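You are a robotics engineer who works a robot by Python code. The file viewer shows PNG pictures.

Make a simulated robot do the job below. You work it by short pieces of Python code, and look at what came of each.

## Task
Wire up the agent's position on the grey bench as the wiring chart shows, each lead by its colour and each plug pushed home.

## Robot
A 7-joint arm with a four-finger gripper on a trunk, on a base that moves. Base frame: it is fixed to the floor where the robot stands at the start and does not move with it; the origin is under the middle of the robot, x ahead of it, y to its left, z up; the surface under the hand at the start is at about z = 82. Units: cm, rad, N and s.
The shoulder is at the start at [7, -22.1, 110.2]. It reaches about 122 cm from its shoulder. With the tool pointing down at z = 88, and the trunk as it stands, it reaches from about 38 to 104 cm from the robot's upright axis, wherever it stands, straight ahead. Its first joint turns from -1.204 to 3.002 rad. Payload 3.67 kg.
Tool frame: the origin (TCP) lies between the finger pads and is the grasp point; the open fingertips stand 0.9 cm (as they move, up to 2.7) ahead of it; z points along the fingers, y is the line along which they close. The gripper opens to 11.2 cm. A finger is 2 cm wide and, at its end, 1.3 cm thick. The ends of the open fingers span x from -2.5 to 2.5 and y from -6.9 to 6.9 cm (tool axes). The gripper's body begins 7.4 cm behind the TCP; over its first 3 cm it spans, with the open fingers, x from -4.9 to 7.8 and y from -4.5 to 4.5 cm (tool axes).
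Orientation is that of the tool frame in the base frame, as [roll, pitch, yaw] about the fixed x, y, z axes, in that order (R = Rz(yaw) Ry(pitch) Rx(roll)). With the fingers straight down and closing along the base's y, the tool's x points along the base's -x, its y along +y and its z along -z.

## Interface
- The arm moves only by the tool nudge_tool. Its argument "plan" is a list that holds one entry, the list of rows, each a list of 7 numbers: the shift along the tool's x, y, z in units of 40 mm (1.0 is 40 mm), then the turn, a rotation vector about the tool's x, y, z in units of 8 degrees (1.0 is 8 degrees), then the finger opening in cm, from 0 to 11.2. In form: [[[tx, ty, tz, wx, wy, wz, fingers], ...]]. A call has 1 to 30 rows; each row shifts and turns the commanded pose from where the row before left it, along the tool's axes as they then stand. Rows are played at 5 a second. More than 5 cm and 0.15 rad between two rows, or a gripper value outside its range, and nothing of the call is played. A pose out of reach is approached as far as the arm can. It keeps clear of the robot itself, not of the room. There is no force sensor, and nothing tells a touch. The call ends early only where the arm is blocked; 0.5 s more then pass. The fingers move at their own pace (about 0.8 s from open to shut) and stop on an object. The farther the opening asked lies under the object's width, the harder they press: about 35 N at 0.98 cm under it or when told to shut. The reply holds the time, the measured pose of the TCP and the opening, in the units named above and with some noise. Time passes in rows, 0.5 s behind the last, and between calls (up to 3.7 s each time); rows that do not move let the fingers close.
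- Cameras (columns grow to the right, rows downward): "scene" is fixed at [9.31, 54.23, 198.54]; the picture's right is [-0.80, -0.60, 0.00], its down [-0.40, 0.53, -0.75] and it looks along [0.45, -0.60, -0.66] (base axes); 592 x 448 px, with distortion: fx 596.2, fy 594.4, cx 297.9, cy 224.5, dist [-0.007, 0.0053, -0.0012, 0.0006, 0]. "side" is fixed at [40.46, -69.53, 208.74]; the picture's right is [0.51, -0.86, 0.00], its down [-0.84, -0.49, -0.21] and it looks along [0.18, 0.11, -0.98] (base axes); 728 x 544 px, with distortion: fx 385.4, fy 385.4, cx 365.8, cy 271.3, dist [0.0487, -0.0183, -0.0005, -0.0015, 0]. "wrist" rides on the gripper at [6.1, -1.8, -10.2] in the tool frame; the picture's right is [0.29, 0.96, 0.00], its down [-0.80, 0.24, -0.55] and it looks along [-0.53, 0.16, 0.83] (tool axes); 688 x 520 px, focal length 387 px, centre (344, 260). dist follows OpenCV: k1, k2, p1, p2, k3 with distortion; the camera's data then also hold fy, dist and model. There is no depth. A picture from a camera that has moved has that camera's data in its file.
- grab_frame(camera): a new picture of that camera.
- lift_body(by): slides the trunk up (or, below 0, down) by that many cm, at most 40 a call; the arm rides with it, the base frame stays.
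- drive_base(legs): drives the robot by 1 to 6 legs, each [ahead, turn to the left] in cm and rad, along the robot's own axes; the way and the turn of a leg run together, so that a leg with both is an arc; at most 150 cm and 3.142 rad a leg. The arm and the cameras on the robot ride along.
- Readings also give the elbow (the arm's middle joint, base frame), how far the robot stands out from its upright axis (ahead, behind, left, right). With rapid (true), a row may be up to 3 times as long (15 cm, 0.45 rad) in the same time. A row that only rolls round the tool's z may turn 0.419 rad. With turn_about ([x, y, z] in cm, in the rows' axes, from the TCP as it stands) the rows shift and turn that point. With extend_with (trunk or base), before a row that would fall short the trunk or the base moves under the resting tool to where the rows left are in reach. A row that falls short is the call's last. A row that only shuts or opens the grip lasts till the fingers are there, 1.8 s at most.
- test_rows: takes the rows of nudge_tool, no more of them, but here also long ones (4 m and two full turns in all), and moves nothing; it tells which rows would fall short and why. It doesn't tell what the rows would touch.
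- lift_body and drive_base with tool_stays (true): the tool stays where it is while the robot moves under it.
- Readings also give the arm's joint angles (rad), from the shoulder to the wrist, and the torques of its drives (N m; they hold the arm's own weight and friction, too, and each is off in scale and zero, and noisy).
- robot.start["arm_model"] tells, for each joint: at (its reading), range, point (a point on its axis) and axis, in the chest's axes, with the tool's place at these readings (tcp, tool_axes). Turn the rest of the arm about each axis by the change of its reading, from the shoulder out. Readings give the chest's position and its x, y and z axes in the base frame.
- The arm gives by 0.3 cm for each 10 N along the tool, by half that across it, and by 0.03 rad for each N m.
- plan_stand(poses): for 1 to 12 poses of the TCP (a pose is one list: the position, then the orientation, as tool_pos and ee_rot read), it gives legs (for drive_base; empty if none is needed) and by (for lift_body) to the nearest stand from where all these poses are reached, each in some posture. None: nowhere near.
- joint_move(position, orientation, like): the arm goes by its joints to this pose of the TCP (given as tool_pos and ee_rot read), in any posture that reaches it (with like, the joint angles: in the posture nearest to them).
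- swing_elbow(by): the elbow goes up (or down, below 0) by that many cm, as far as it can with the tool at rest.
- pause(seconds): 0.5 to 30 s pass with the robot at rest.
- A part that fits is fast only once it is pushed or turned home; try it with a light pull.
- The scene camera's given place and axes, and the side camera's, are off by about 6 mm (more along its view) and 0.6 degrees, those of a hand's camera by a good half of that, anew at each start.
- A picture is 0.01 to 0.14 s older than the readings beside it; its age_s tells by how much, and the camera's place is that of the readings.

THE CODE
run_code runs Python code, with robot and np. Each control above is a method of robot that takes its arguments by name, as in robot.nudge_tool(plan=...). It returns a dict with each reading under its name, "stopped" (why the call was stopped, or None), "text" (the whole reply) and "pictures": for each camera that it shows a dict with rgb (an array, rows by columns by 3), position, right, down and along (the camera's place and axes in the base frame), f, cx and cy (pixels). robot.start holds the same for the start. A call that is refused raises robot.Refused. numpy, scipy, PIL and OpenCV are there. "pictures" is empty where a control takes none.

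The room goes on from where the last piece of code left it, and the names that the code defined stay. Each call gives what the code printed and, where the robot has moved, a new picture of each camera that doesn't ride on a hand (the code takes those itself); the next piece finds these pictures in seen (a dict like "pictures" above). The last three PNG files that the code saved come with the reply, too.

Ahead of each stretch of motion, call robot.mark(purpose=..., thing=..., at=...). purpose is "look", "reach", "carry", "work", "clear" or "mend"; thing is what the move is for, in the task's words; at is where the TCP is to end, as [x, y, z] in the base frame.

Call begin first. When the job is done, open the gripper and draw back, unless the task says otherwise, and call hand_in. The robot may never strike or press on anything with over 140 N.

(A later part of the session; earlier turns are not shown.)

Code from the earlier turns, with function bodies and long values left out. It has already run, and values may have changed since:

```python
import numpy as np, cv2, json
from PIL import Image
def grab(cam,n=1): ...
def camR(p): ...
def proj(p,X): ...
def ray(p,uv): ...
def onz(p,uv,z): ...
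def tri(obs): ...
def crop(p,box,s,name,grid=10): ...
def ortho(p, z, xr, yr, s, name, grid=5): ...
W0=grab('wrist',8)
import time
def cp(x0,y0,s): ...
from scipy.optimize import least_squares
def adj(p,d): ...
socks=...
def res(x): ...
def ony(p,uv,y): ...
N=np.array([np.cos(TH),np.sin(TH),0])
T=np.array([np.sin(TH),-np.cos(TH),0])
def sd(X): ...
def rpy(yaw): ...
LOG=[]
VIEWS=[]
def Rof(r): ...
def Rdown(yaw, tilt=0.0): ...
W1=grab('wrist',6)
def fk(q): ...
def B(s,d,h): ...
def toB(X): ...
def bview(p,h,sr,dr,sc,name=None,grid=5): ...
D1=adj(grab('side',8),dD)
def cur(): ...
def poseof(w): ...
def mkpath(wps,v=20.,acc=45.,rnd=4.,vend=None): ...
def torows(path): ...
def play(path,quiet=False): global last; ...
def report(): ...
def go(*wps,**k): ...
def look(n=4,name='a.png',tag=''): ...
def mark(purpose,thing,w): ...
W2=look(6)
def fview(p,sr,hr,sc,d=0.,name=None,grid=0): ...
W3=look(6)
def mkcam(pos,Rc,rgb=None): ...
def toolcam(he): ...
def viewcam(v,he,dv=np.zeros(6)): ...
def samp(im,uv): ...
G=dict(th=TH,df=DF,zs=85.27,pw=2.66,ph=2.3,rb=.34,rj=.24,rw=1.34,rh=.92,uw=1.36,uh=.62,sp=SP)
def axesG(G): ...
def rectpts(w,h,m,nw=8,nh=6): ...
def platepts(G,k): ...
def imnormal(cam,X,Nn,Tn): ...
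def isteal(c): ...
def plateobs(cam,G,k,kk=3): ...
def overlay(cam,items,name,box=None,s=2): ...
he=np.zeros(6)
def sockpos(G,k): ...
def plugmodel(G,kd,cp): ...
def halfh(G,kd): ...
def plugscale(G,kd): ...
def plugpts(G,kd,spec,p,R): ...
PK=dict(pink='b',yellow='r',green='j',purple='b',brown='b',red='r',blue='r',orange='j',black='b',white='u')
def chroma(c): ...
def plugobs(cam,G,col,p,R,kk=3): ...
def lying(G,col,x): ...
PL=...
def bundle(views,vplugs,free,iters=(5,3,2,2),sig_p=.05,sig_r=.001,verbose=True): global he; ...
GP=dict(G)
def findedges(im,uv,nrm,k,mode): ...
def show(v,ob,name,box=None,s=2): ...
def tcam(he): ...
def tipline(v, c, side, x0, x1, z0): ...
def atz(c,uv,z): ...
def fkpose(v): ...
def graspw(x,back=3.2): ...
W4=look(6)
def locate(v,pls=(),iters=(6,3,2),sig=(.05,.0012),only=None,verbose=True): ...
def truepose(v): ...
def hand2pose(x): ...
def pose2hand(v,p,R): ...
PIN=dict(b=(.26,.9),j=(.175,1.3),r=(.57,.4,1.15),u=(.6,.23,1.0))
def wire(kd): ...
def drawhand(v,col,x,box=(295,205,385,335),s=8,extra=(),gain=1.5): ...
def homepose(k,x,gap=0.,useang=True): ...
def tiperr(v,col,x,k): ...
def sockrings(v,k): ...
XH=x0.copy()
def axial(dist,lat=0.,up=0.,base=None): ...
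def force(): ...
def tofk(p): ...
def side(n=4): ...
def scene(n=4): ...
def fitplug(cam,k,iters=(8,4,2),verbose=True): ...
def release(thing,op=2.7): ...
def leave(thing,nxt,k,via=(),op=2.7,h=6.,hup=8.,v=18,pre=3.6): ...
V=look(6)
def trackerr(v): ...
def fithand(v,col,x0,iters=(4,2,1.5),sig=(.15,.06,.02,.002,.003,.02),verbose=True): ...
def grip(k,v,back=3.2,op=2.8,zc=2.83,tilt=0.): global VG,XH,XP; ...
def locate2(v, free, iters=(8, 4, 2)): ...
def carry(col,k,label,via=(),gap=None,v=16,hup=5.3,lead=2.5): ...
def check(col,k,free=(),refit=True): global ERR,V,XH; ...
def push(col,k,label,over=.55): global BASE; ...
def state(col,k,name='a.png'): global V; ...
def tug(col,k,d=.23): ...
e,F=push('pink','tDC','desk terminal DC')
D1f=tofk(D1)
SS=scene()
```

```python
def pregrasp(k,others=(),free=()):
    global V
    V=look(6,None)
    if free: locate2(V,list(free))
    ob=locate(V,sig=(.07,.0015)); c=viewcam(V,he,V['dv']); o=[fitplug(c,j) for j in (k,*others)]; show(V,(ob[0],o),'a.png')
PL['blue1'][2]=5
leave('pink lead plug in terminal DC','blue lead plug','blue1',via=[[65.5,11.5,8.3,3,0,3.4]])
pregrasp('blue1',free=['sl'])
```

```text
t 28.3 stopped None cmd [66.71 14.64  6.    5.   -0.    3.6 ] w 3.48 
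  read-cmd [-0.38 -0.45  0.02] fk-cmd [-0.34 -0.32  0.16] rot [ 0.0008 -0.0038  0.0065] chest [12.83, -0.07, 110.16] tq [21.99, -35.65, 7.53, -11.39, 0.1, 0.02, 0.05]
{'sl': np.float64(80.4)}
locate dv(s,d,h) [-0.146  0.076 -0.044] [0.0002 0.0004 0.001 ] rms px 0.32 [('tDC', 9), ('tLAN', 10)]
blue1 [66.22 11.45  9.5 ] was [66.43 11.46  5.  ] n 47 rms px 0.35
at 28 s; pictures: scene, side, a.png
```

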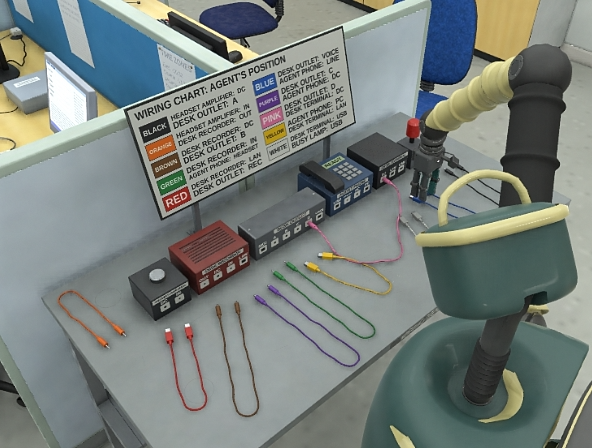

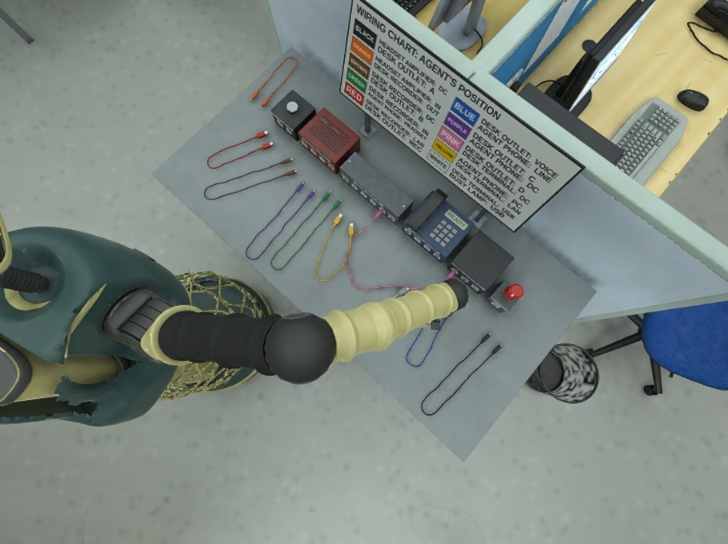

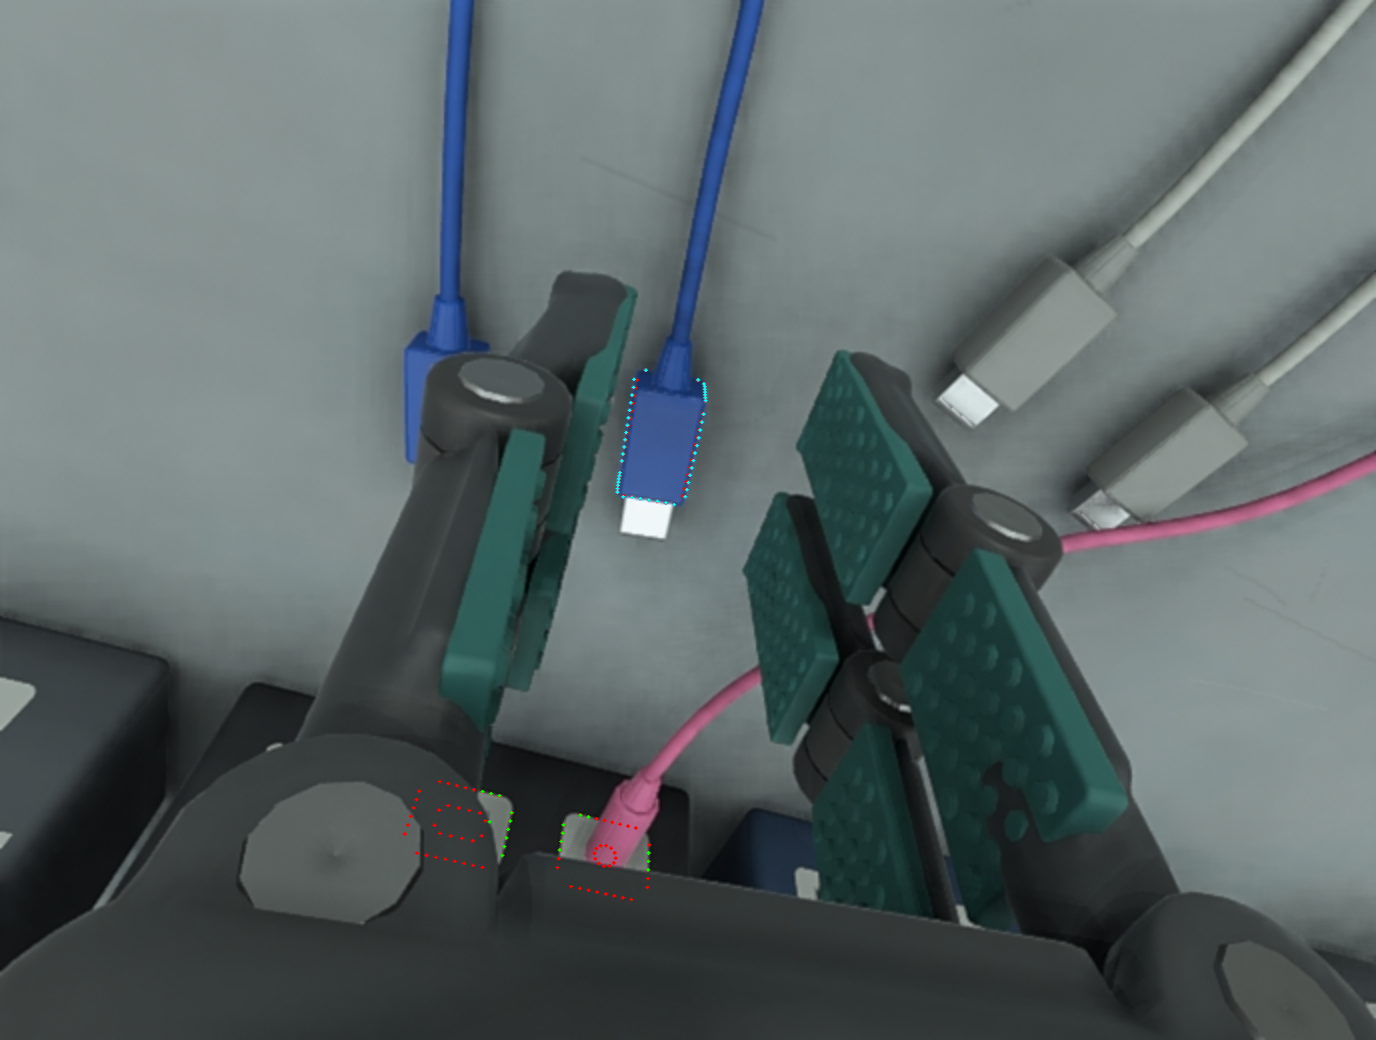

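```python
for L in LOG: r=L['r']; print(np.round(L['cmd'][:3],1),r['chest position'],r['trunk travel left (down, up)'],np.round(r['chest axes'][2],4),r['robot x, y, heading'])
for i,v in enumerate(VIEWS):
    d=v.get('dv',np.zeros(6)); print(i,np.round(toB(v['cmd'][0]),1),v['w'],np.round([d[:3]@T,-d[:3]@N,d[2]],3),np.round(d[3:],4))
c=viewcam(V,he,V['dv']); x=pose2hand(V,*lying(G,'blue',PL['blue1']))
Image.fromarray(drawhand(V,'blue',x,box=(295,160,375,280),s=8,gain=1.2)).save('a.png')
```

```text
[36.3 13.5 17. ] [12.96, 0.03, 110.25] [-55.0, 29.0] [ 3.e-04 -2.e-04  1.e+00] [13.14, 0.03, 0.008]
[36.7 11.9  6. ] [12.92, 0.01, 110.25] [-55.0, 29.0] [-1.e-04 -4.e-04  1.e+00] [13.14, 0.03, 0.008]
[36.7 12.4  2.6] [12.95, 0.01, 110.25] [-55.0, 29.0] [ 2.e-04 -5.e-04  1.e+00] [13.14, 0.03, 0.008]
[32.3  5.7  5.3] [12.96, 0.01, 110.28] [-55.0, 29.0] [ 3.e-04 -4.e-04  1.e+00] [13.14, 0.03, 0.008]
[32.3  3.7  5.2] [12.87, 0.04, 110.28] [-55.0, 29.0] [-5.e-04 -2.e-04  1.e+00] [13.13, 0.03, 0.008]
[32.3  3.4  5.2] [12.84, -0.03, 110.24] [-55.0, 29.0] [-7.e-04 -2.e-04  1.e+00] [13.14, 0.03, 0.008]
[32.3  3.1  5.2] [12.83, 0.09, 110.22] [-55.0, 29.0] [-1.3e-03  2.0e-04  1.0e+00] [13.13, 0.03, 0.008]
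[32.3  4.   5.2] [12.94, -0.05, 110.16] [-55.0, 29.0] [ 3.e-04 -4.e-04  1.e+00] [13.15, 0.03, 0.008]
[32.3  4.2  5.2] [12.97, -0.08, 110.17] [-55.0, 29.0] [ 8.e-04 -6.e-04  1.e+00] [13.14, 0.03, 0.008]
[41.4 13.3  6. ] [12.91, -0.07, 110.17] [-55.0, 29.0] [ 2.e-04 -6.e-04  1.e+00] [13.14, 0.03, 0.008]
[41.5 13.3  2.6] [12.91, -0.07, 110.17] [-55.0, 29.0] [ 2.e-04 -6.e-04  1.e+00] [13.14, 0.03, 0.008]
[63.7  5.9  5.1] [12.89, -0.09, 110.17] [-55.0, 29.0] [ 0.e+00 -8.e-04  1.e+00] [13.14, 0.03, 0.008]
[63.8  3.3  5.1] [12.83, -0.01, 110.29] [-55.0, 29.0] [-1.1e-03 -2.0e-04  1.0e+00] [13.13, 0.03, 0.006]
[63.8  4.1  5.1] [12.85, -0.11, 110.19] [-55.0, 29.0] [ 1.e-04 -8.e-04  1.e+00] [13.15, 0.03, 0.008]
[66.7 14.6  6. ] [12.83, -0.07, 110.16] [-55.0, 29.0] [ 2.e-04 -5.e-04  1.e+00] [13.14, 0.03, 0.008]
0 [36.3 13.5 17. ] 8.1 [-0.036  0.012 -0.007] [-0.0003 -0.0006 -0.    ]
1 [36.7 11.9  6. ] 3.55 [ 0.001 -0.036 -0.036] [0.0009 0.0003 0.0004]
2 [36.7 12.4  2.6] 1.29 [-0.034  0.095 -0.004] [ 0.0005  0.0002 -0.0004]
3 [32.3  5.7  5.3] 1.23 [-0.048  0.062  0.083] [0.0006 0.0002 0.0018]
4 [32.3  3.7  5.2] 1.23 [-0.066  0.115  0.093] [0.0019 0.0002 0.0009]
5 [32.3  3.4  5.2] 1.23 [-0.037  0.107  0.126] [0.0017 0.0001 0.0009]
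6 [32.3  3.1  5.2] 1.23 [0.065 0.116 0.229] [ 0.0001 -0.0001  0.0006]
7 [32.3  4.   5.2] 1.23 [-0.085  0.019  0.054] [0.0012 0.0005 0.0003]
8 [32.3  4.2  5.2] 1.23 [-0.013  0.035 -0.092] [ 0.0017  0.0008 -0.0006]
9 [41.4 13.3  6. ] 3.59 [-0.017 -0.023 -0.016] [ 0.0022 -0.0003 -0.0007]
10 [41.5 13.3  2.6] 1.28 [-0.017 -0.023 -0.016] [ 0.0022 -0.0003 -0.0007]
11 [63.7  5.9  5.1] 1.26 [-0.143  0.091  0.119] [ 0.0007 -0.0003  0.0009]
12 [63.8  3.3  5.1] 1.26 [-0.086  0.314  0.12 ] [ 0.0001 -0.0003 -0.0001]
13 [63.8  4.1  5.1] 1.26 [-0.174 -0.015  0.101] [-0.0002  0.0002  0.0021]
14 [66.7 14.6  6. ] 3.48 [-0.146  0.076 -0.044] [0.0002 0.0004 0.001 ]
at 28 s; pictures: a.png
```

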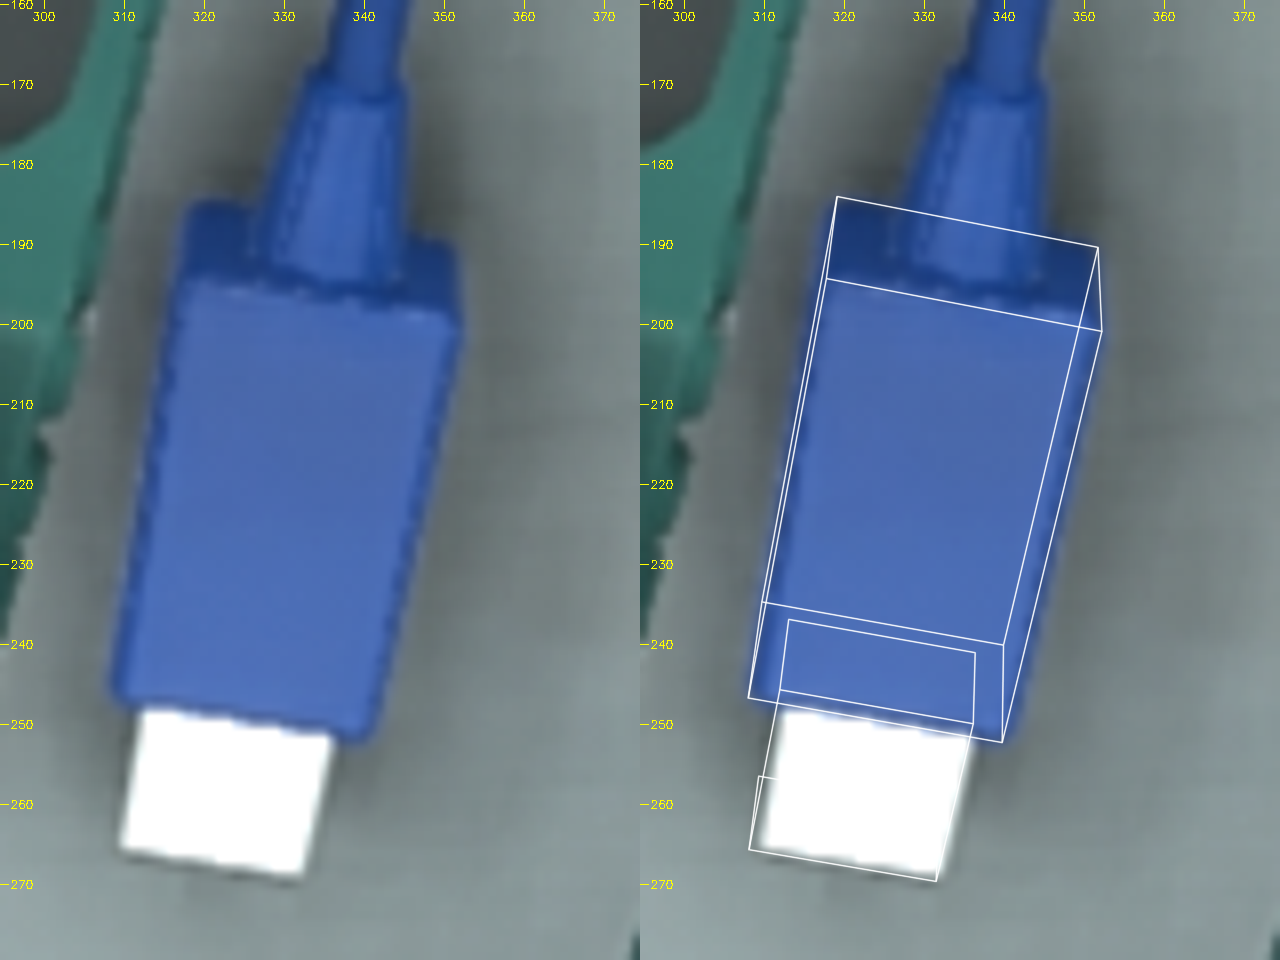

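```python
G.update(b_c=.59,j_c=.56,r_c=.55,u_c=.48,u_w=1.6,u_h=.9,u_L=2.7); GP.update({k:G[k] for k in G if k not in GP or k.startswith('u_')})
def halfh(G,kd): return G[kd+'_c']
PL['pink3']=list(PL['pink2']); PL['pink2']=[42.21,10.29,-19.18]
VV=VIEWS
vs=[W0,W1,W2,W3,W4,VV[3],VV[9],VV[11],VV[14]]
vp=[['pink1','yellow1','yellow2','green1','green2','purple1','purple2','brown1','brown2','red1','red2'],['green2','green1','purple1','purple2','brown1','brown2','red1','red2'],['pink1','pink2','yellow1','yellow2','green1','green2'],['pink1','yellow1','yellow2'],['pink2','yellow2'],['yellow2','yellow1','green2'],['pink3','yellow2'],['blue1','blue2'],['blue1']]
PL['blue2']=[70.9,10.5,9]
t=time.time()
FREE=['th','df','zs','b_c','j_c','r_c','pw','ph','rb','rw','rh','uw','uh','pitch','sa','sr','so','sp','st','b_r','b_L','j_r','j_L','r_w','r_h','r_L']
obs=bundle(vs,vp,FREE,iters=(5,2),sig_p=.06,sig_r=.0012)
print(time.time()-t)
```

```text
rms 0.5728232520621145 2806 he [ 3.359e-01 -3.088e-01  2.794e-01 -4.500e-03  1.400e-03  1.000e-04] +- [0.0198 0.0197 0.0199 0.0005 0.0014 0.0014]
{'th': (np.float64(-0.2074), np.float64(0.0013)), 'df': (np.float64(92.8327), np.float64(0.0464)), 'zs': (np.float64(85.1982), np.float64(0.0409)), 'b_c': (np.float64(0.5048), np.float64(0.0428)), 'j_c': (np.float64(0.478), np.float64(0.0385)), 'r_c': (np.float64(0.4676), np.float64(0.0374)), 'pw': (np.float64(2.6336), np.float64(0.004)), 'ph': (np.float64(2.2341), np.float64(0.0048)), 'rb': (np.float64(0.3186), np.float64(0.0028)), 'rw': (np.float64(1.2981), np.float64(0.0076)), 'rh': (np.float64(0.8856), np.float64(0.0062)), 'uw': (np.float64(1.3103), np.float64(0.0183)), 'uh': (np.float64(0.5537), np.float64(0.0162)), 'pitch': (np.float64(4.1932), np.float64(0.0043)), 'sa': (np.float64(-13.3804), np.float64(0.0659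)), 'sr': (np.float64(2.5663), np.float64(0.0517)), 'so': (np.float64(26.0119), np.float64(0.0397)), 'sp': (np.float64(49.9837), np.float64(0.0405)), 'st': (np.float64(67.9547), np.float64(0.0462)), 'b_r': (np.float64(0.5996), np.float64(0.0021)), 'b_L': (np.float64(2.6975), np.float64(0.0087)), 'j_r': (np.float64(0.5691), np.float64(0.0029)), 'j_L': (np.float64(2.6611), np.float64(0.0142)), 'r_w': (np.float64(1.535), np.float64(0.0056)), 'r_h': (np.float64(1.0429), np.float64(0.0095)), 'r_L': (np.float64(2.6759), np.float64(0.0061))}
[ 0.0447 -0.0336  0.0163 -0.0007  0.0002 -0.0016] [('aDC', 23), ('aIN', 24), ('rOUT', 20), ('rDC', 31), ('rIN', 25), ('rLAN', 32), ('oREC', 32), ('oA', 36), ('oVOICE', 33)] [('pink1', 43), ('yellow1', 47), ('yellow2', 46), ('green1', 43), ('green2', 43), ('purple1', 43), ('purple2', 43), ('brown1', 43), ('brown2', 43), ('red1', 45), ('red2', 46)]
[ 0.0042 -0.0086  0.0889 -0.0003 -0.001  -0.0002] [('aDC', 19), ('aIN', 21), ('oB', 21), ('oC', 22), ('oD', 23)] [('green2', 36), ('green1', 43), ('purple1', 43), ('purple2', 42), ('brown1', 38), ('brown2', 37), ('red1', 41), ('red2', 41)]
[ 0.021  -0.0031 -0.0091 -0.0013 -0.0003 -0.0003] [('rLAN', 39), ('oC', 14), ('oD', 39), ('oVOICE', 40), ('pLINE', 39), ('pPC', 40)] [('pink1', 43), ('pink2', 43), ('yellow1', 46), ('yellow2', 46), ('green1', 43), ('green2', 43)]
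[ 0.0526 -0.0512 -0.068   0.      0.0005  0.0002] [('oA', 40), ('oB', 16), ('oVOICE', 40), ('pDC', 40)] [('pink1', 43), ('yellow1', 27), ('yellow2', 46)]
[-0.0565 -0.0116 -0.0491  0.0014 -0.0005 -0.0014] [] [('pink2', 43), ('yellow2', 45)]
[-0.0397  0.04    0.0615 -0.0008  0.0003  0.0011] [('oREC', 40), ('oA', 40), ('oD', 15), ('oVOICE', 22), ('pLINE', 29)] [('yellow2', 38), ('yellow1', 36), ('green2', 34)]
[ 0.0116 -0.0462 -0.0151  0.0018  0.0009 -0.0003] [('oB', 40), ('pLINE', 31), ('pPC', 40)] [('pink3', 43), ('yellow2', 45)]
[-0.0094  0.045   0.072   0.0002 -0.0007  0.0011] [('pLINE', 15), ('pHEAD', 40), ('pDC', 26), ('tLAN', 22), ('tUSB', 40)] [('blue1', 14), ('blue2', 16)]
[ 0.0196  0.0426 -0.0998  0.0004  0.      0.0002] [('tDC', 9), ('tLAN', 10)] [('blue1', 47)]
{'blue1': [66.27, 11.35, 10.55], 'blue2': [70.99, 10.47, 11.3], 'brown1': [-4.73, 7.19, -28.52], 'brown2': [-0.51, 9.42, -28.09], 'green1': [13.78, 7.54, 3.5], 'green2': [18.57, 7.25, 3.65], 'pink1': [37.57, 9.32, -17.76], 'pink2': [42.24, 10.25, -19.02], 'pink3': [42.19, 10.14, -13.4], 'purple1': [4.7, 11.0, 3.67], 'purple2': [9.48, 10.67, 3.76], 'red1': [-18.62, 5.92, -22.58], 'red2': [-14.23, 7.83, -22.52], 'yellow1': [22.53, 11.4, 8.82], 'yellow2': [27.3, 10.87, 4.8]}
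63.983413219451904
at 28 s; pictures: none, as the robot has not moved
```

```python
G['zb']-=.095
for k in('b_c','j_c','r_c'): G[k]+=.095
G['sl']=80.5
V=VIEWS[14]
grip('blue1',V,back=3.2,op=3.0,zc=2.83); Image.fromarray(np.hstack([drawhand(VG,'blue',XH,box=(290,205,385,335),s=7)])).save('a.png')
```

```text
t 30.2 stopped None cmd [67.24 14.66  2.55 10.55 -0.    0.  ] w 1.66 
  read-cmd [-0.22 -0.1  -0.1 ] fk-cmd [-0.16 -0.05  0.06] rot [ 0.0023 -0.0039 -0.0001] chest [12.85, -0.1, 110.24] tq [23.31, -36.92, 7.43, -9.97, 0.02, 0.38, 0.08]
as it lay [-3.330e+00  1.550e-01  2.157e+00  2.000e-03  4.000e-03 -0.000e+00] tcp over bench 2.707
in hand [-3.344 -0.023  2.157 -0.     0.004 -0.007] prior [-3.33   0.     2.157  0.     0.004  0.   ] n 23 rms px 0.28
at 30 s; pictures: scene, side, a.png
```

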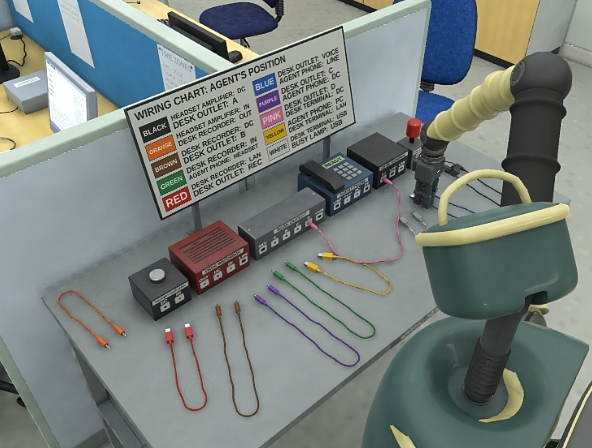

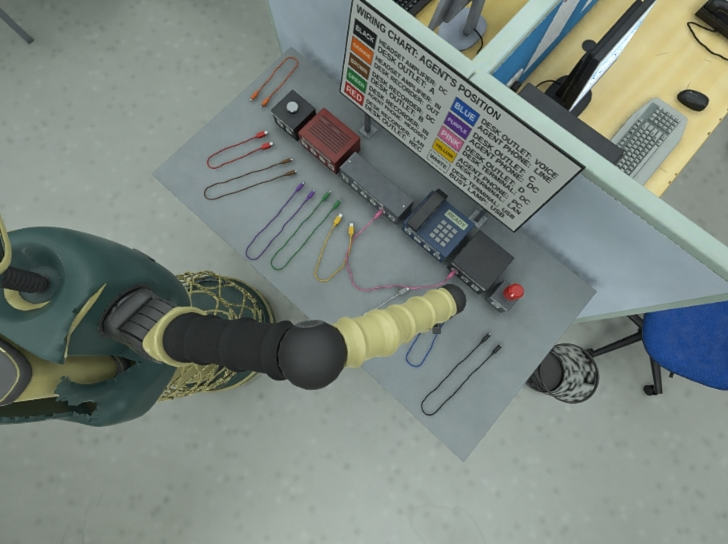

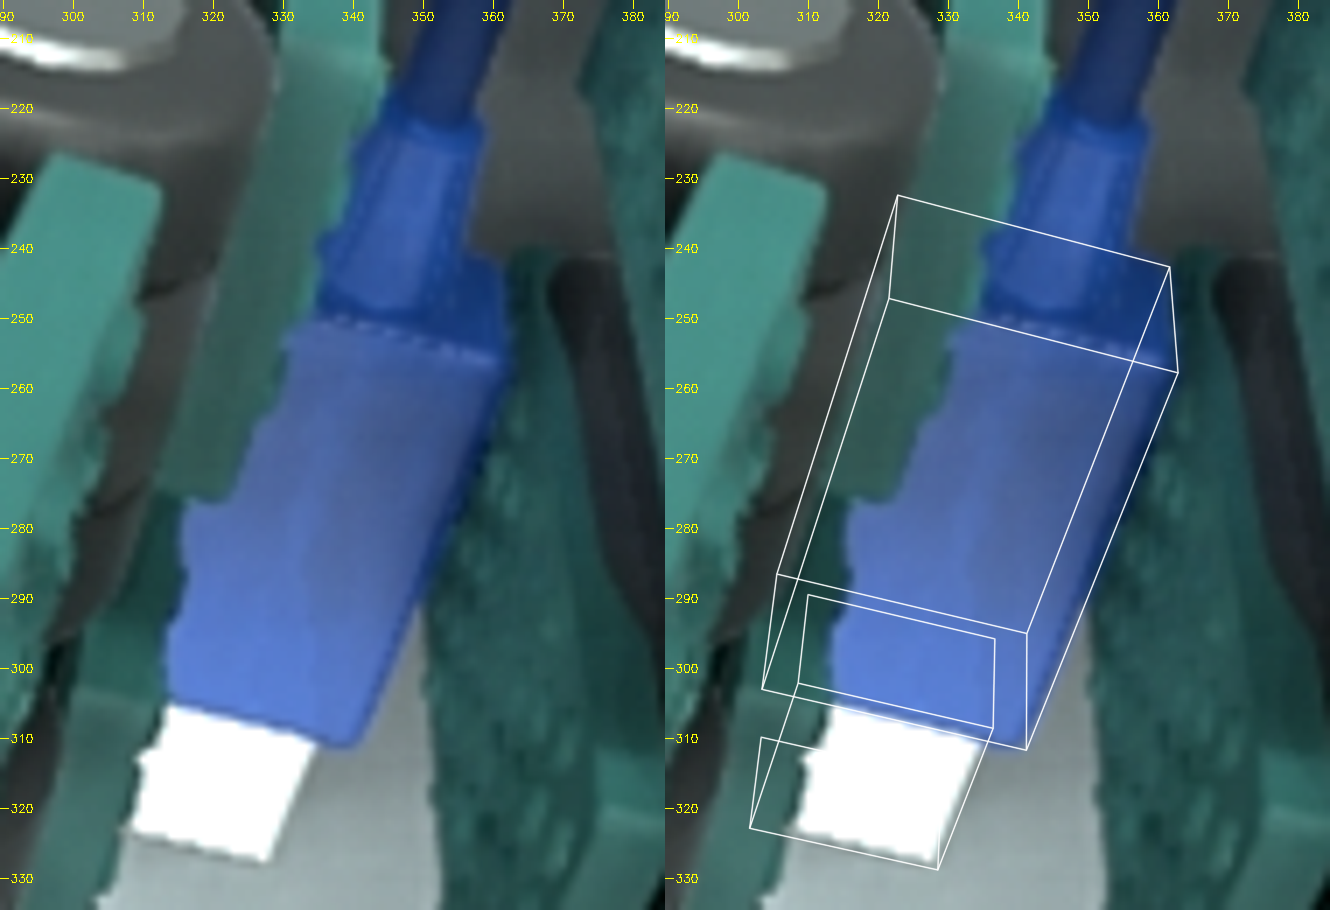

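```python
G.update(bev=.1,r_w=1.6,r_h=1.15,r_L=2.72); GP.update(bev=.1,r_w=1.6,r_h=1.15,r_L=2.72,r_c=G['r_c'],b_c=G['b_c'],j_c=G['j_c'],sl=80.5)
_pm=plugmodel
def plugmodel(G,kd,cp):
    spec=_pm(G,kd,cp)
    if kd in 'bj': return np.c_[spec,np.zeros((len(spec),3))]
    X=spec[:,:3]*plugscale(G,kd); o=np.cross(spec[:,6:9],X-cp); o/=np.linalg.norm(o,axis=1)[:,None]
    o*=np.sign((o*spec[:,3:6]).sum(1))[:,None]
    return np.c_[spec,o-np.sign(spec[:,3:6])]
def plugpts(G,kd,spec,p,R): return p+(spec[:,:3]*plugscale(G,kd)+spec[:,9:12]*G['bev'])@R.T
t=time.time()
obs=bundle(vs,vp,FREE+['bev'],iters=(3,2),sig_p=.06,sig_r=.0012)
VG['dv']=VIEWS[14]['dv'].copy()
XP=pose2hand(VG,*lying(G,'blue',PL['blue1'])); print(np.round(XP,3)); XP[[1,3,5]]=0
XH=fithand(VG,'blue',XP)
```

```text
rms 0.58015652895932 2817 he [ 0.3361 -0.3075  0.2798 -0.0044  0.0018 -0.0004] +- [0.0198 0.0197 0.0199 0.0005 0.0014 0.0014]
{'th': (np.float64(-0.2067), np.float64(0.0013)), 'df': (np.float64(92.8252), np.float64(0.0463)), 'zs': (np.float64(85.1888), np.float64(0.0409)), 'b_c': (np.float64(0.5907), np.float64(0.0428)), 'j_c': (np.float64(0.5644), np.float64(0.0385)), 'r_c': (np.float64(0.5524), np.float64(0.0373)), 'pw': (np.float64(2.6333), np.float64(0.004)), 'ph': (np.float64(2.235), np.float64(0.0047)), 'rb': (np.float64(0.3187), np.float64(0.0028)), 'rw': (np.float64(1.2972), np.float64(0.0077)), 'rh': (np.float64(0.8858), np.float64(0.0062)), 'uw': (np.float64(1.3116), np.float64(0.0186)), 'uh': (np.float64(0.5543), np.float64(0.0163)), 'pitch': (np.float64(4.1929), np.float64(0.0043)), 'sa': (np.float64(-13.3917), np.float64(0.066)), 'sr': (np.float64(2.5557), np.float64(0.0517)), 'so': (np.float64(25.9997), np.float64(0.0397)), 'sp': (np.float64(49.9697), np.float64(0.0405)), 'st': (np.float64(67.9487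), np.float64(0.0462)), 'b_r': (np.float64(0.5996), np.float64(0.0021)), 'b_L': (np.float64(2.6973), np.float64(0.0087)), 'j_r': (np.float64(0.5691), np.float64(0.0029)), 'j_L': (np.float64(2.6608), np.float64(0.0142)), 'r_w': (np.float64(1.5737), np.float64(0.0073)), 'r_h': (np.float64(1.12), np.float64(0.0147)), 'r_L': (np.float64(2.7409), np.float64(0.0077)), 'bev': (np.float64(0.1045), np.float64(0.0143))}
[ 0.0389 -0.0361  0.009  -0.0005  0.0001 -0.0014] [('aDC', 23), ('aIN', 23), ('rOUT', 21), ('rDC', 31), ('rIN', 25), ('rLAN', 32), ('oREC', 32), ('oA', 36), ('oVOICE', 33)] [('pink1', 43), ('yellow1', 47), ('yellow2', 47), ('green1', 43), ('green2', 43), ('purple1', 43), ('purple2', 43), ('brown1', 43), ('brown2', 43), ('red1', 44), ('red2', 45)]
[-0.0022 -0.0007  0.0798 -0.0002 -0.001  -0.    ] [('aDC', 21), ('aIN', 21), ('oB', 21), ('oC', 23), ('oD', 23)] [('green2', 36), ('green1', 43), ('purple1', 43), ('purple2', 42), ('brown1', 38), ('brown2', 37), ('red1', 41), ('red2', 41)]
[ 0.026  -0.0055 -0.0155 -0.0012 -0.0004 -0.0001] [('rLAN', 39), ('oC', 14), ('oD', 39), ('oVOICE', 40), ('pLINE', 39), ('pPC', 40)] [('pink1', 43), ('pink2', 43), ('yellow1', 46), ('yellow2', 46), ('green1', 43), ('green2', 43)]
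[ 0.0518 -0.0521 -0.0696  0.0001  0.0005  0.0005] [('oA', 40), ('oB', 15), ('oVOICE', 40), ('pDC', 40)] [('pink1', 43), ('yellow1', 27), ('yellow2', 45)]
[-0.0422 -0.0154 -0.054   0.0018 -0.0007 -0.0022] [] [('pink2', 43), ('yellow2', 45)]
[-0.0431  0.0486  0.0564 -0.001  -0.      0.001 ] [('oREC', 40), ('oA', 40), ('oD', 15), ('oVOICE', 22), ('pLINE', 29)] [('yellow2', 48), ('yellow1', 36), ('green2', 34)]
[ 0.0223 -0.0441 -0.0222  0.0018  0.0008 -0.0004] [('oB', 40), ('pLINE', 31), ('pPC', 40)] [('pink3', 43), ('yellow2', 45)]
[ 0.0046  0.0479  0.0748  0.     -0.0006  0.001 ] [('pLINE', 15), ('pHEAD', 40), ('pDC', 26), ('tLAN', 22), ('tUSB', 40)] [('blue1', 14), ('blue2', 16)]
[-0.013   0.028  -0.0609 -0.0001  0.0003  0.0008] [('tDC', 9), ('tLAN', 10)] [('blue1', 47)]
{'blue1': [66.27, 11.34, 10.82], 'blue2': [70.99, 10.45, 10.7], 'brown1': [-4.73, 7.22, -28.48], 'brown2': [-0.51, 9.45, -28.05], 'green1': [13.78, 7.56, 3.53], 'green2': [18.56, 7.26, 3.69], 'pink1': [37.56, 9.33, -17.72], 'pink2': [42.23, 10.24, -19.02], 'pink3': [42.18, 10.13, -13.38], 'purple1': [4.69, 11.03, 3.71], 'purple2': [9.48, 10.69, 3.8], 'red1': [-18.61, 5.95, -22.91], 'red2': [-14.21, 7.84, -22.79], 'yellow1': [22.53, 11.4, 8.92], 'yellow2': [27.28, 10.82, 4.93]}
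[-3.377e+00  1.700e-01  2.205e+00  2.000e-03  4.000e-03  4.000e-03]
in hand [-3.395 -0.015  2.205 -0.     0.004 -0.009] prior [-3.377  0.     2.205  0.     0.004  0.   ] n 23 rms px 0.22
at 30 s; pictures: none, as the robot has not moved
```

```python
PIN['r']=(.56,.4,1.1)
carry('blue','oVOICE','desk outlet VOICE',via=[[55,14,14,6,0,0],[38,11.5,9,1,0,0]],hup=10,v=17)
check('blue','oVOICE')
```

```text
t 34.4 stopped None cmd [36.45  6.09  5.1  -0.22 -0.    0.  ] w 1.66 
  read-cmd [-0.26 -0.16 -0.11] fk-cmd [-0.21  0.03 -0.03] rot [-0.0017 -0.0009 -0.0012] chest [12.84, -0.08, 110.17] tq [33.98, -16.73, 3.13, -9.98, -0.07, 0.21, -0.07]
locate dv(s,d,h) [-0.001 -0.006  0.039] [-0.0004  0.0006  0.0006] rms px 0.2 [('oREC', 9), ('oA', 40), ('oB', 31), ('pLINE', 40), ('pHEAD', 29)]
in hand [-3.423 -0.008  2.202 -0.     0.004 -0.006] prior [-3.395 -0.015  2.205 -0.     0.004 -0.009] n 24 rms px 0.15
tip: right -0.225 up -0.028 | shoulder gap 1.997 | roll 0.06 pitch(down) 0.18 yaw(left) -0.26
force [-0.2 -0.3]
at 34 s; pictures: scene, side, a.png, b.png
```

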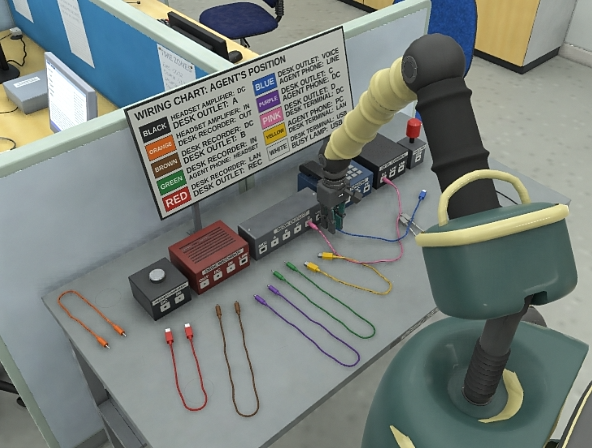

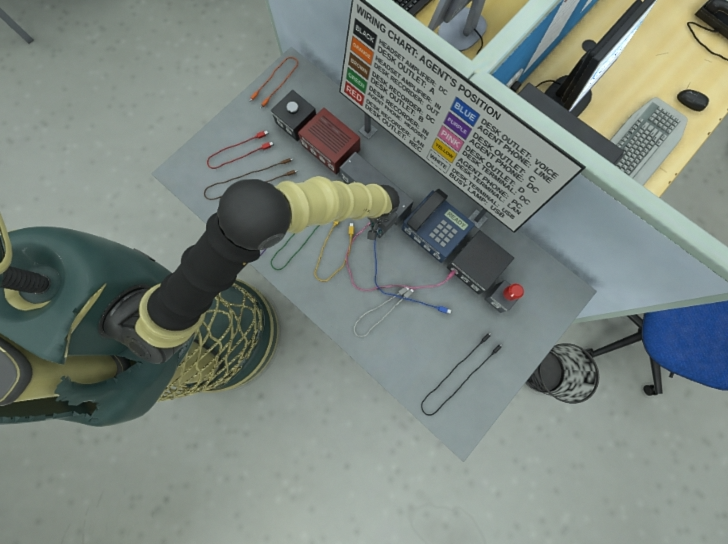

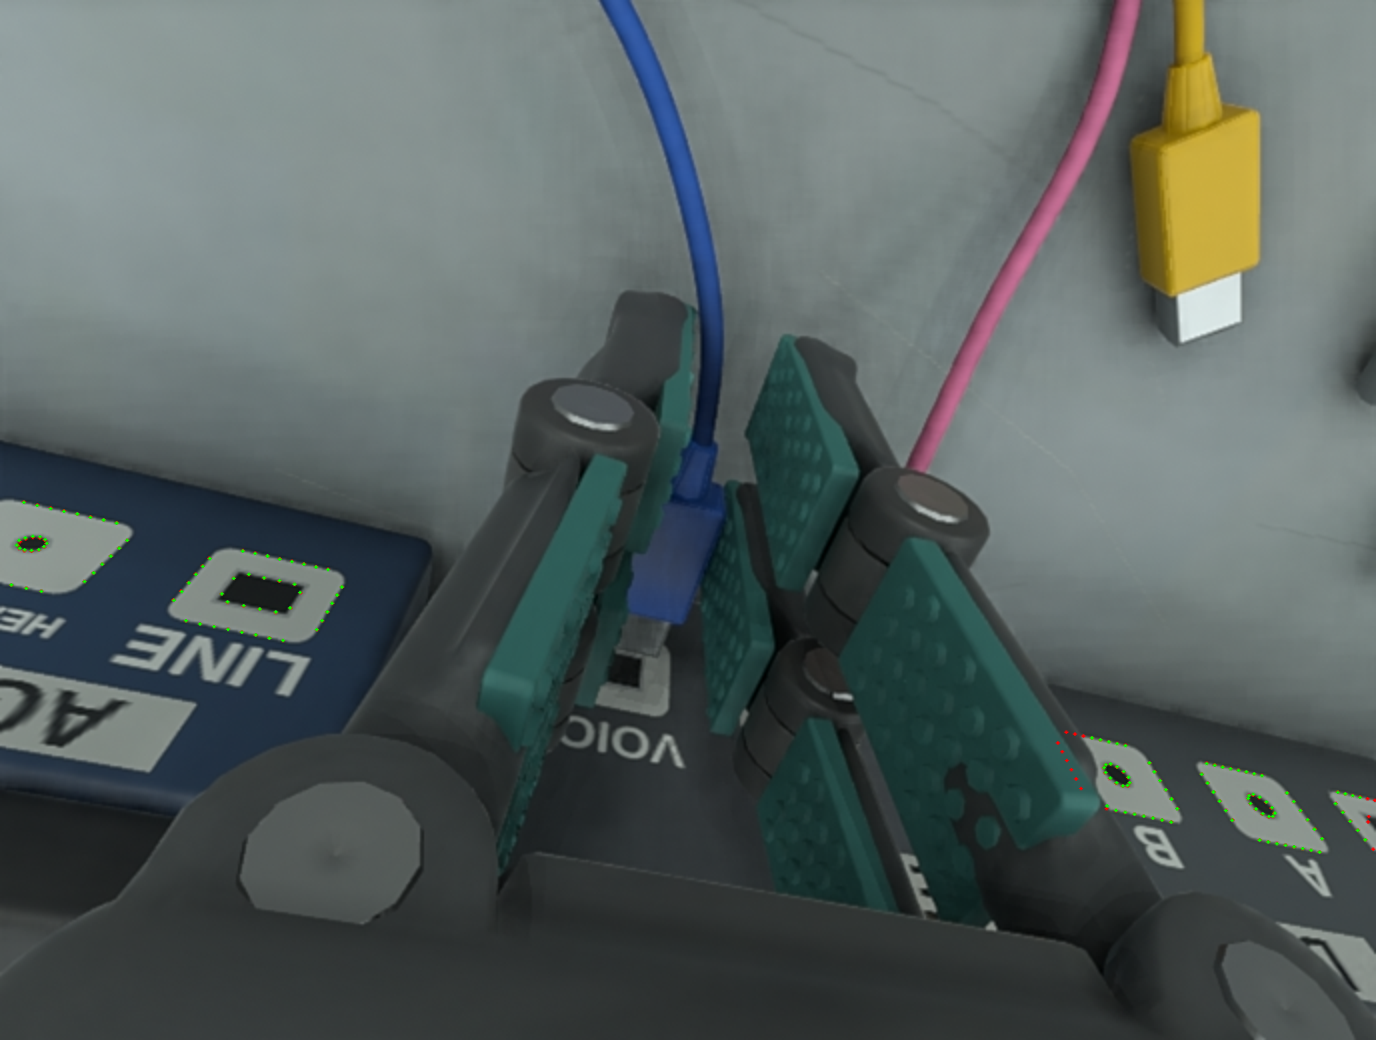

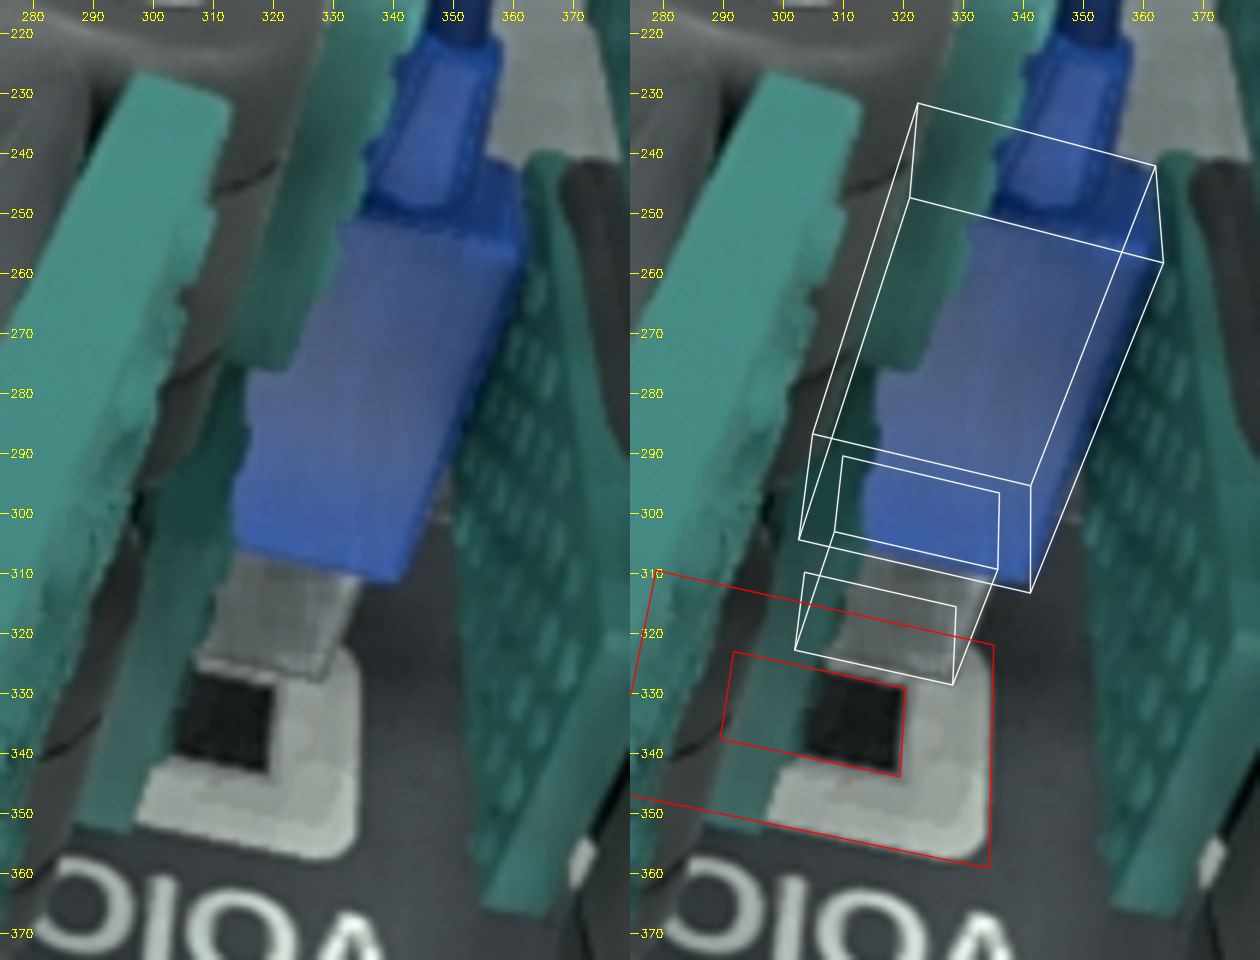

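```python
def closein(col,k,label,left=.3):
    e,ang=ERR; pin=PIN[PK[col]][-1]; w=axial(e[1]-pin-left,-e[0],-e[2])
    mark('work','%s lead plug into %s'%(col,label),axial(e[1]-.05,-e[0],-e[2]))
    go(w,v=2.5,acc=10); check(col,k,refit=False)
closein('blue','oVOICE','desk outlet VOICE')
```

```text
t 35.3 stopped None cmd [36.67  5.49  5.13 -0.22 -0.    0.  ] w 1.59 
  read-cmd [-0.12 -0.23 -0.04] fk-cmd [-0.09 -0.13  0.07] rot [-0.0007 -0.0022 -0.0007] chest [12.84, -0.08, 110.17] tq [34.22, -17.0, 3.21, -10.4, -0.17, 0.12, -0.01]
locate dv(s,d,h) [-0.029  0.102 -0.036] [0.0004 0.0007 0.0006] rms px 0.2 [('oA', 40), ('oB', 40), ('pLINE', 40), ('pHEAD', 30)]
tip: right 0.095 up 0.022 | shoulder gap 1.349 | roll 0.05 pitch(down) 0.13 yaw(left) -0.30
force [-0.7  0.5]
at 35 s; pictures: scene, side, a.png, b.png
```

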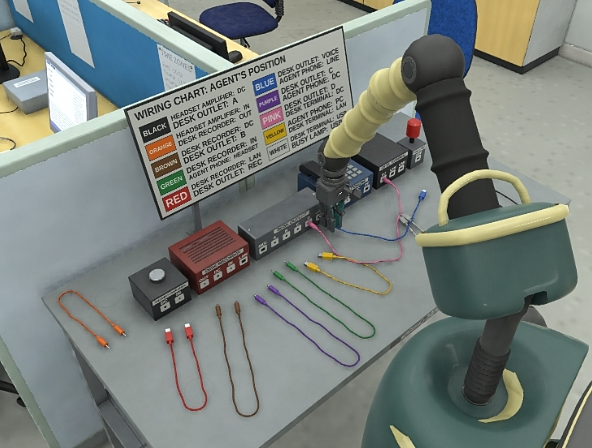

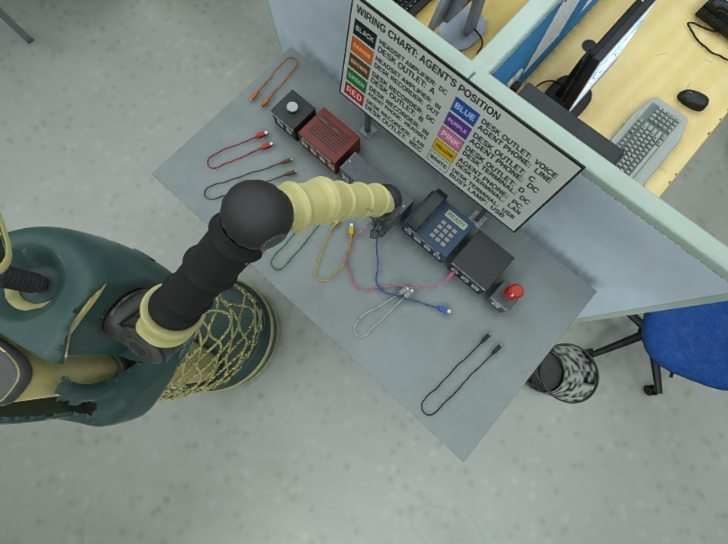

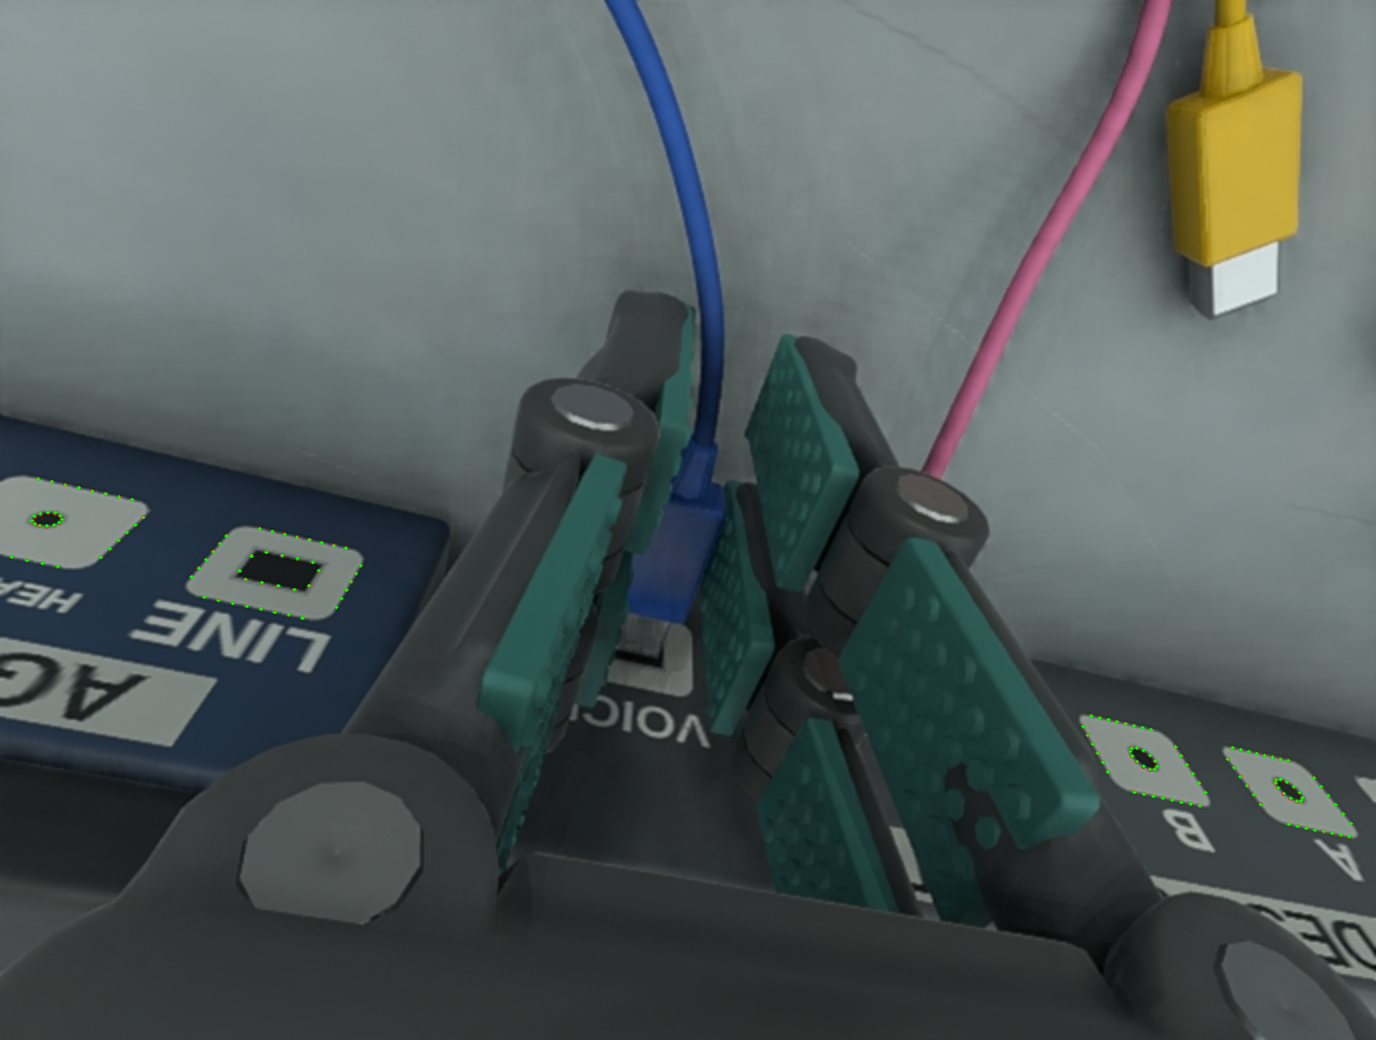

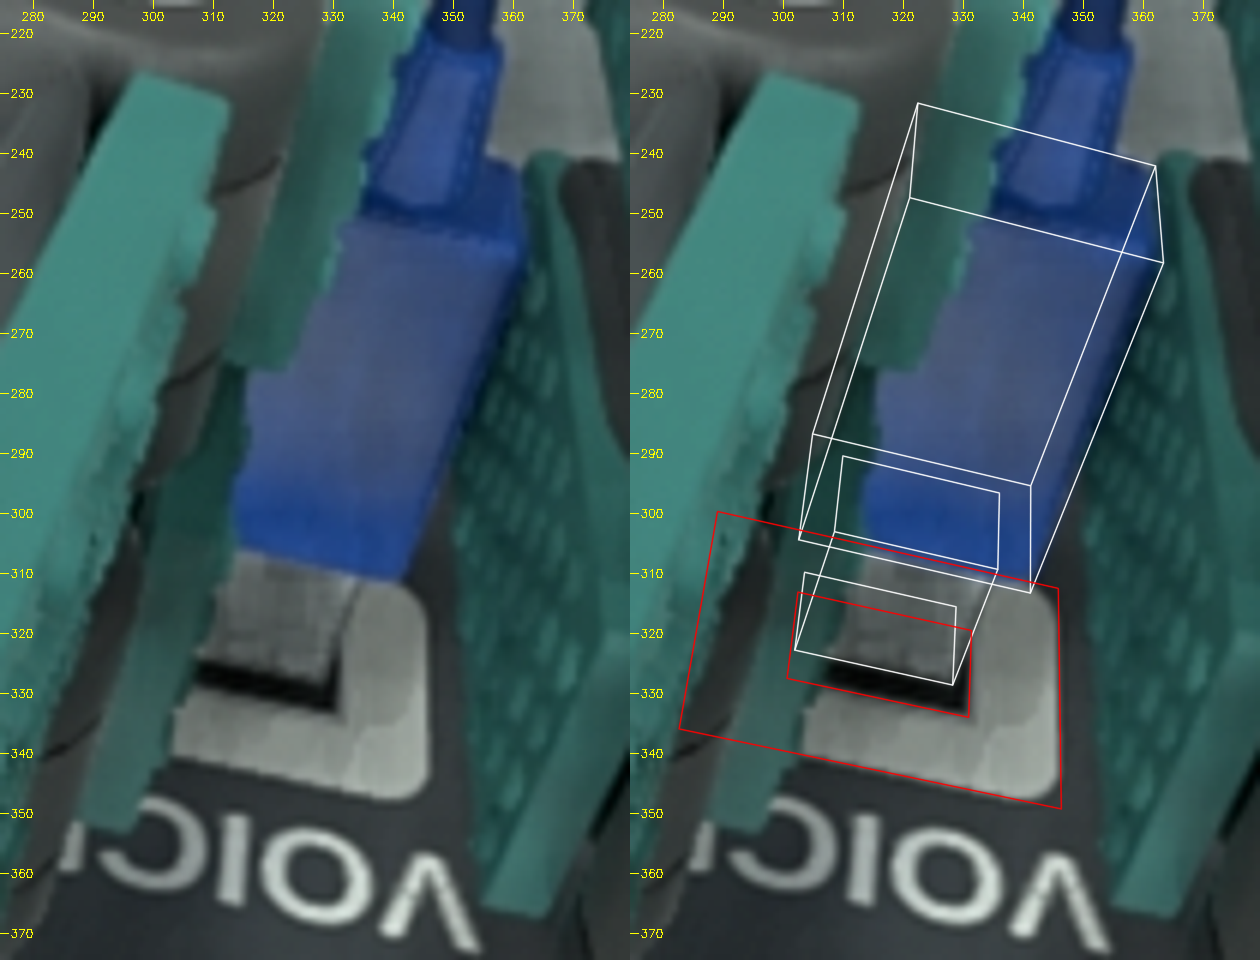

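```python
def push(col,k,label,over=.55,gain=.8):
    global BASE
    e,ang=ERR; pin=PIN[PK[col]][-1]; la,up=-e[0]*gain,-e[2]*gain
    w1=axial(max(.1,e[1]-pin-.4),la,up); w2=axial(e[1]+over,la,up); BASE=axial(e[1]-.03,la,up)
    mark('work','%s lead plug into %s'%(col,label),BASE)
    go(w1,w2,v=2.5,acc=10,rnd=.1)
    return state(col,k)
def tug(col,k,F):
    d=.38+.027*(F[0]+4); play([axial(-d/2),axial(-d)]); return state(col,k,'b.png')
e,F=push('blue','oVOICE','desk outlet VOICE')
if abs(e[1]-.03)<.08 and F[0]>9: tug('blue','oVOICE',F)
```

```text
t 36.7 stopped None cmd [36.6   3.59  5.11 -0.22 -0.    0.  ] w 1.59 
  read-cmd [-0.1   0.26 -0.03] fk-cmd [-0.03  0.35  0.04] rot [-0.0045  0.0088 -0.0052] chest [12.86, 0.01, 110.22] tq [38.37, -18.67, 5.08, -18.64, 0.06, 3.73, 0.21]
tip: right 0.032 up 0.009 | shoulder gap -0.011 | roll 0.24 pitch(down) 0.77 yaw(left) 0.02
force [14.1  1.5]
t 37.3 stopped None cmd [36.6   4.46  5.11 -0.22 -0.    0.  ] w 1.59 
  read-cmd [-0.13 -0.5  -0.04] fk-cmd [-0.03 -0.29  0.02] rot [-0.0034 -0.0044 -0.0057] chest [12.95, -0.11, 110.26] tq [34.8, -15.47, -0.79, -8.68, -0.75, -0.93, 0.11]
tip: right 0.034 up 0.021 | shoulder gap -0.012 | roll 0.18 pitch(down) 0.05 yaw(left) -0.02
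force [-5.7  4.5]
at 37 s; pictures: scene, side, a.png, b.png
```

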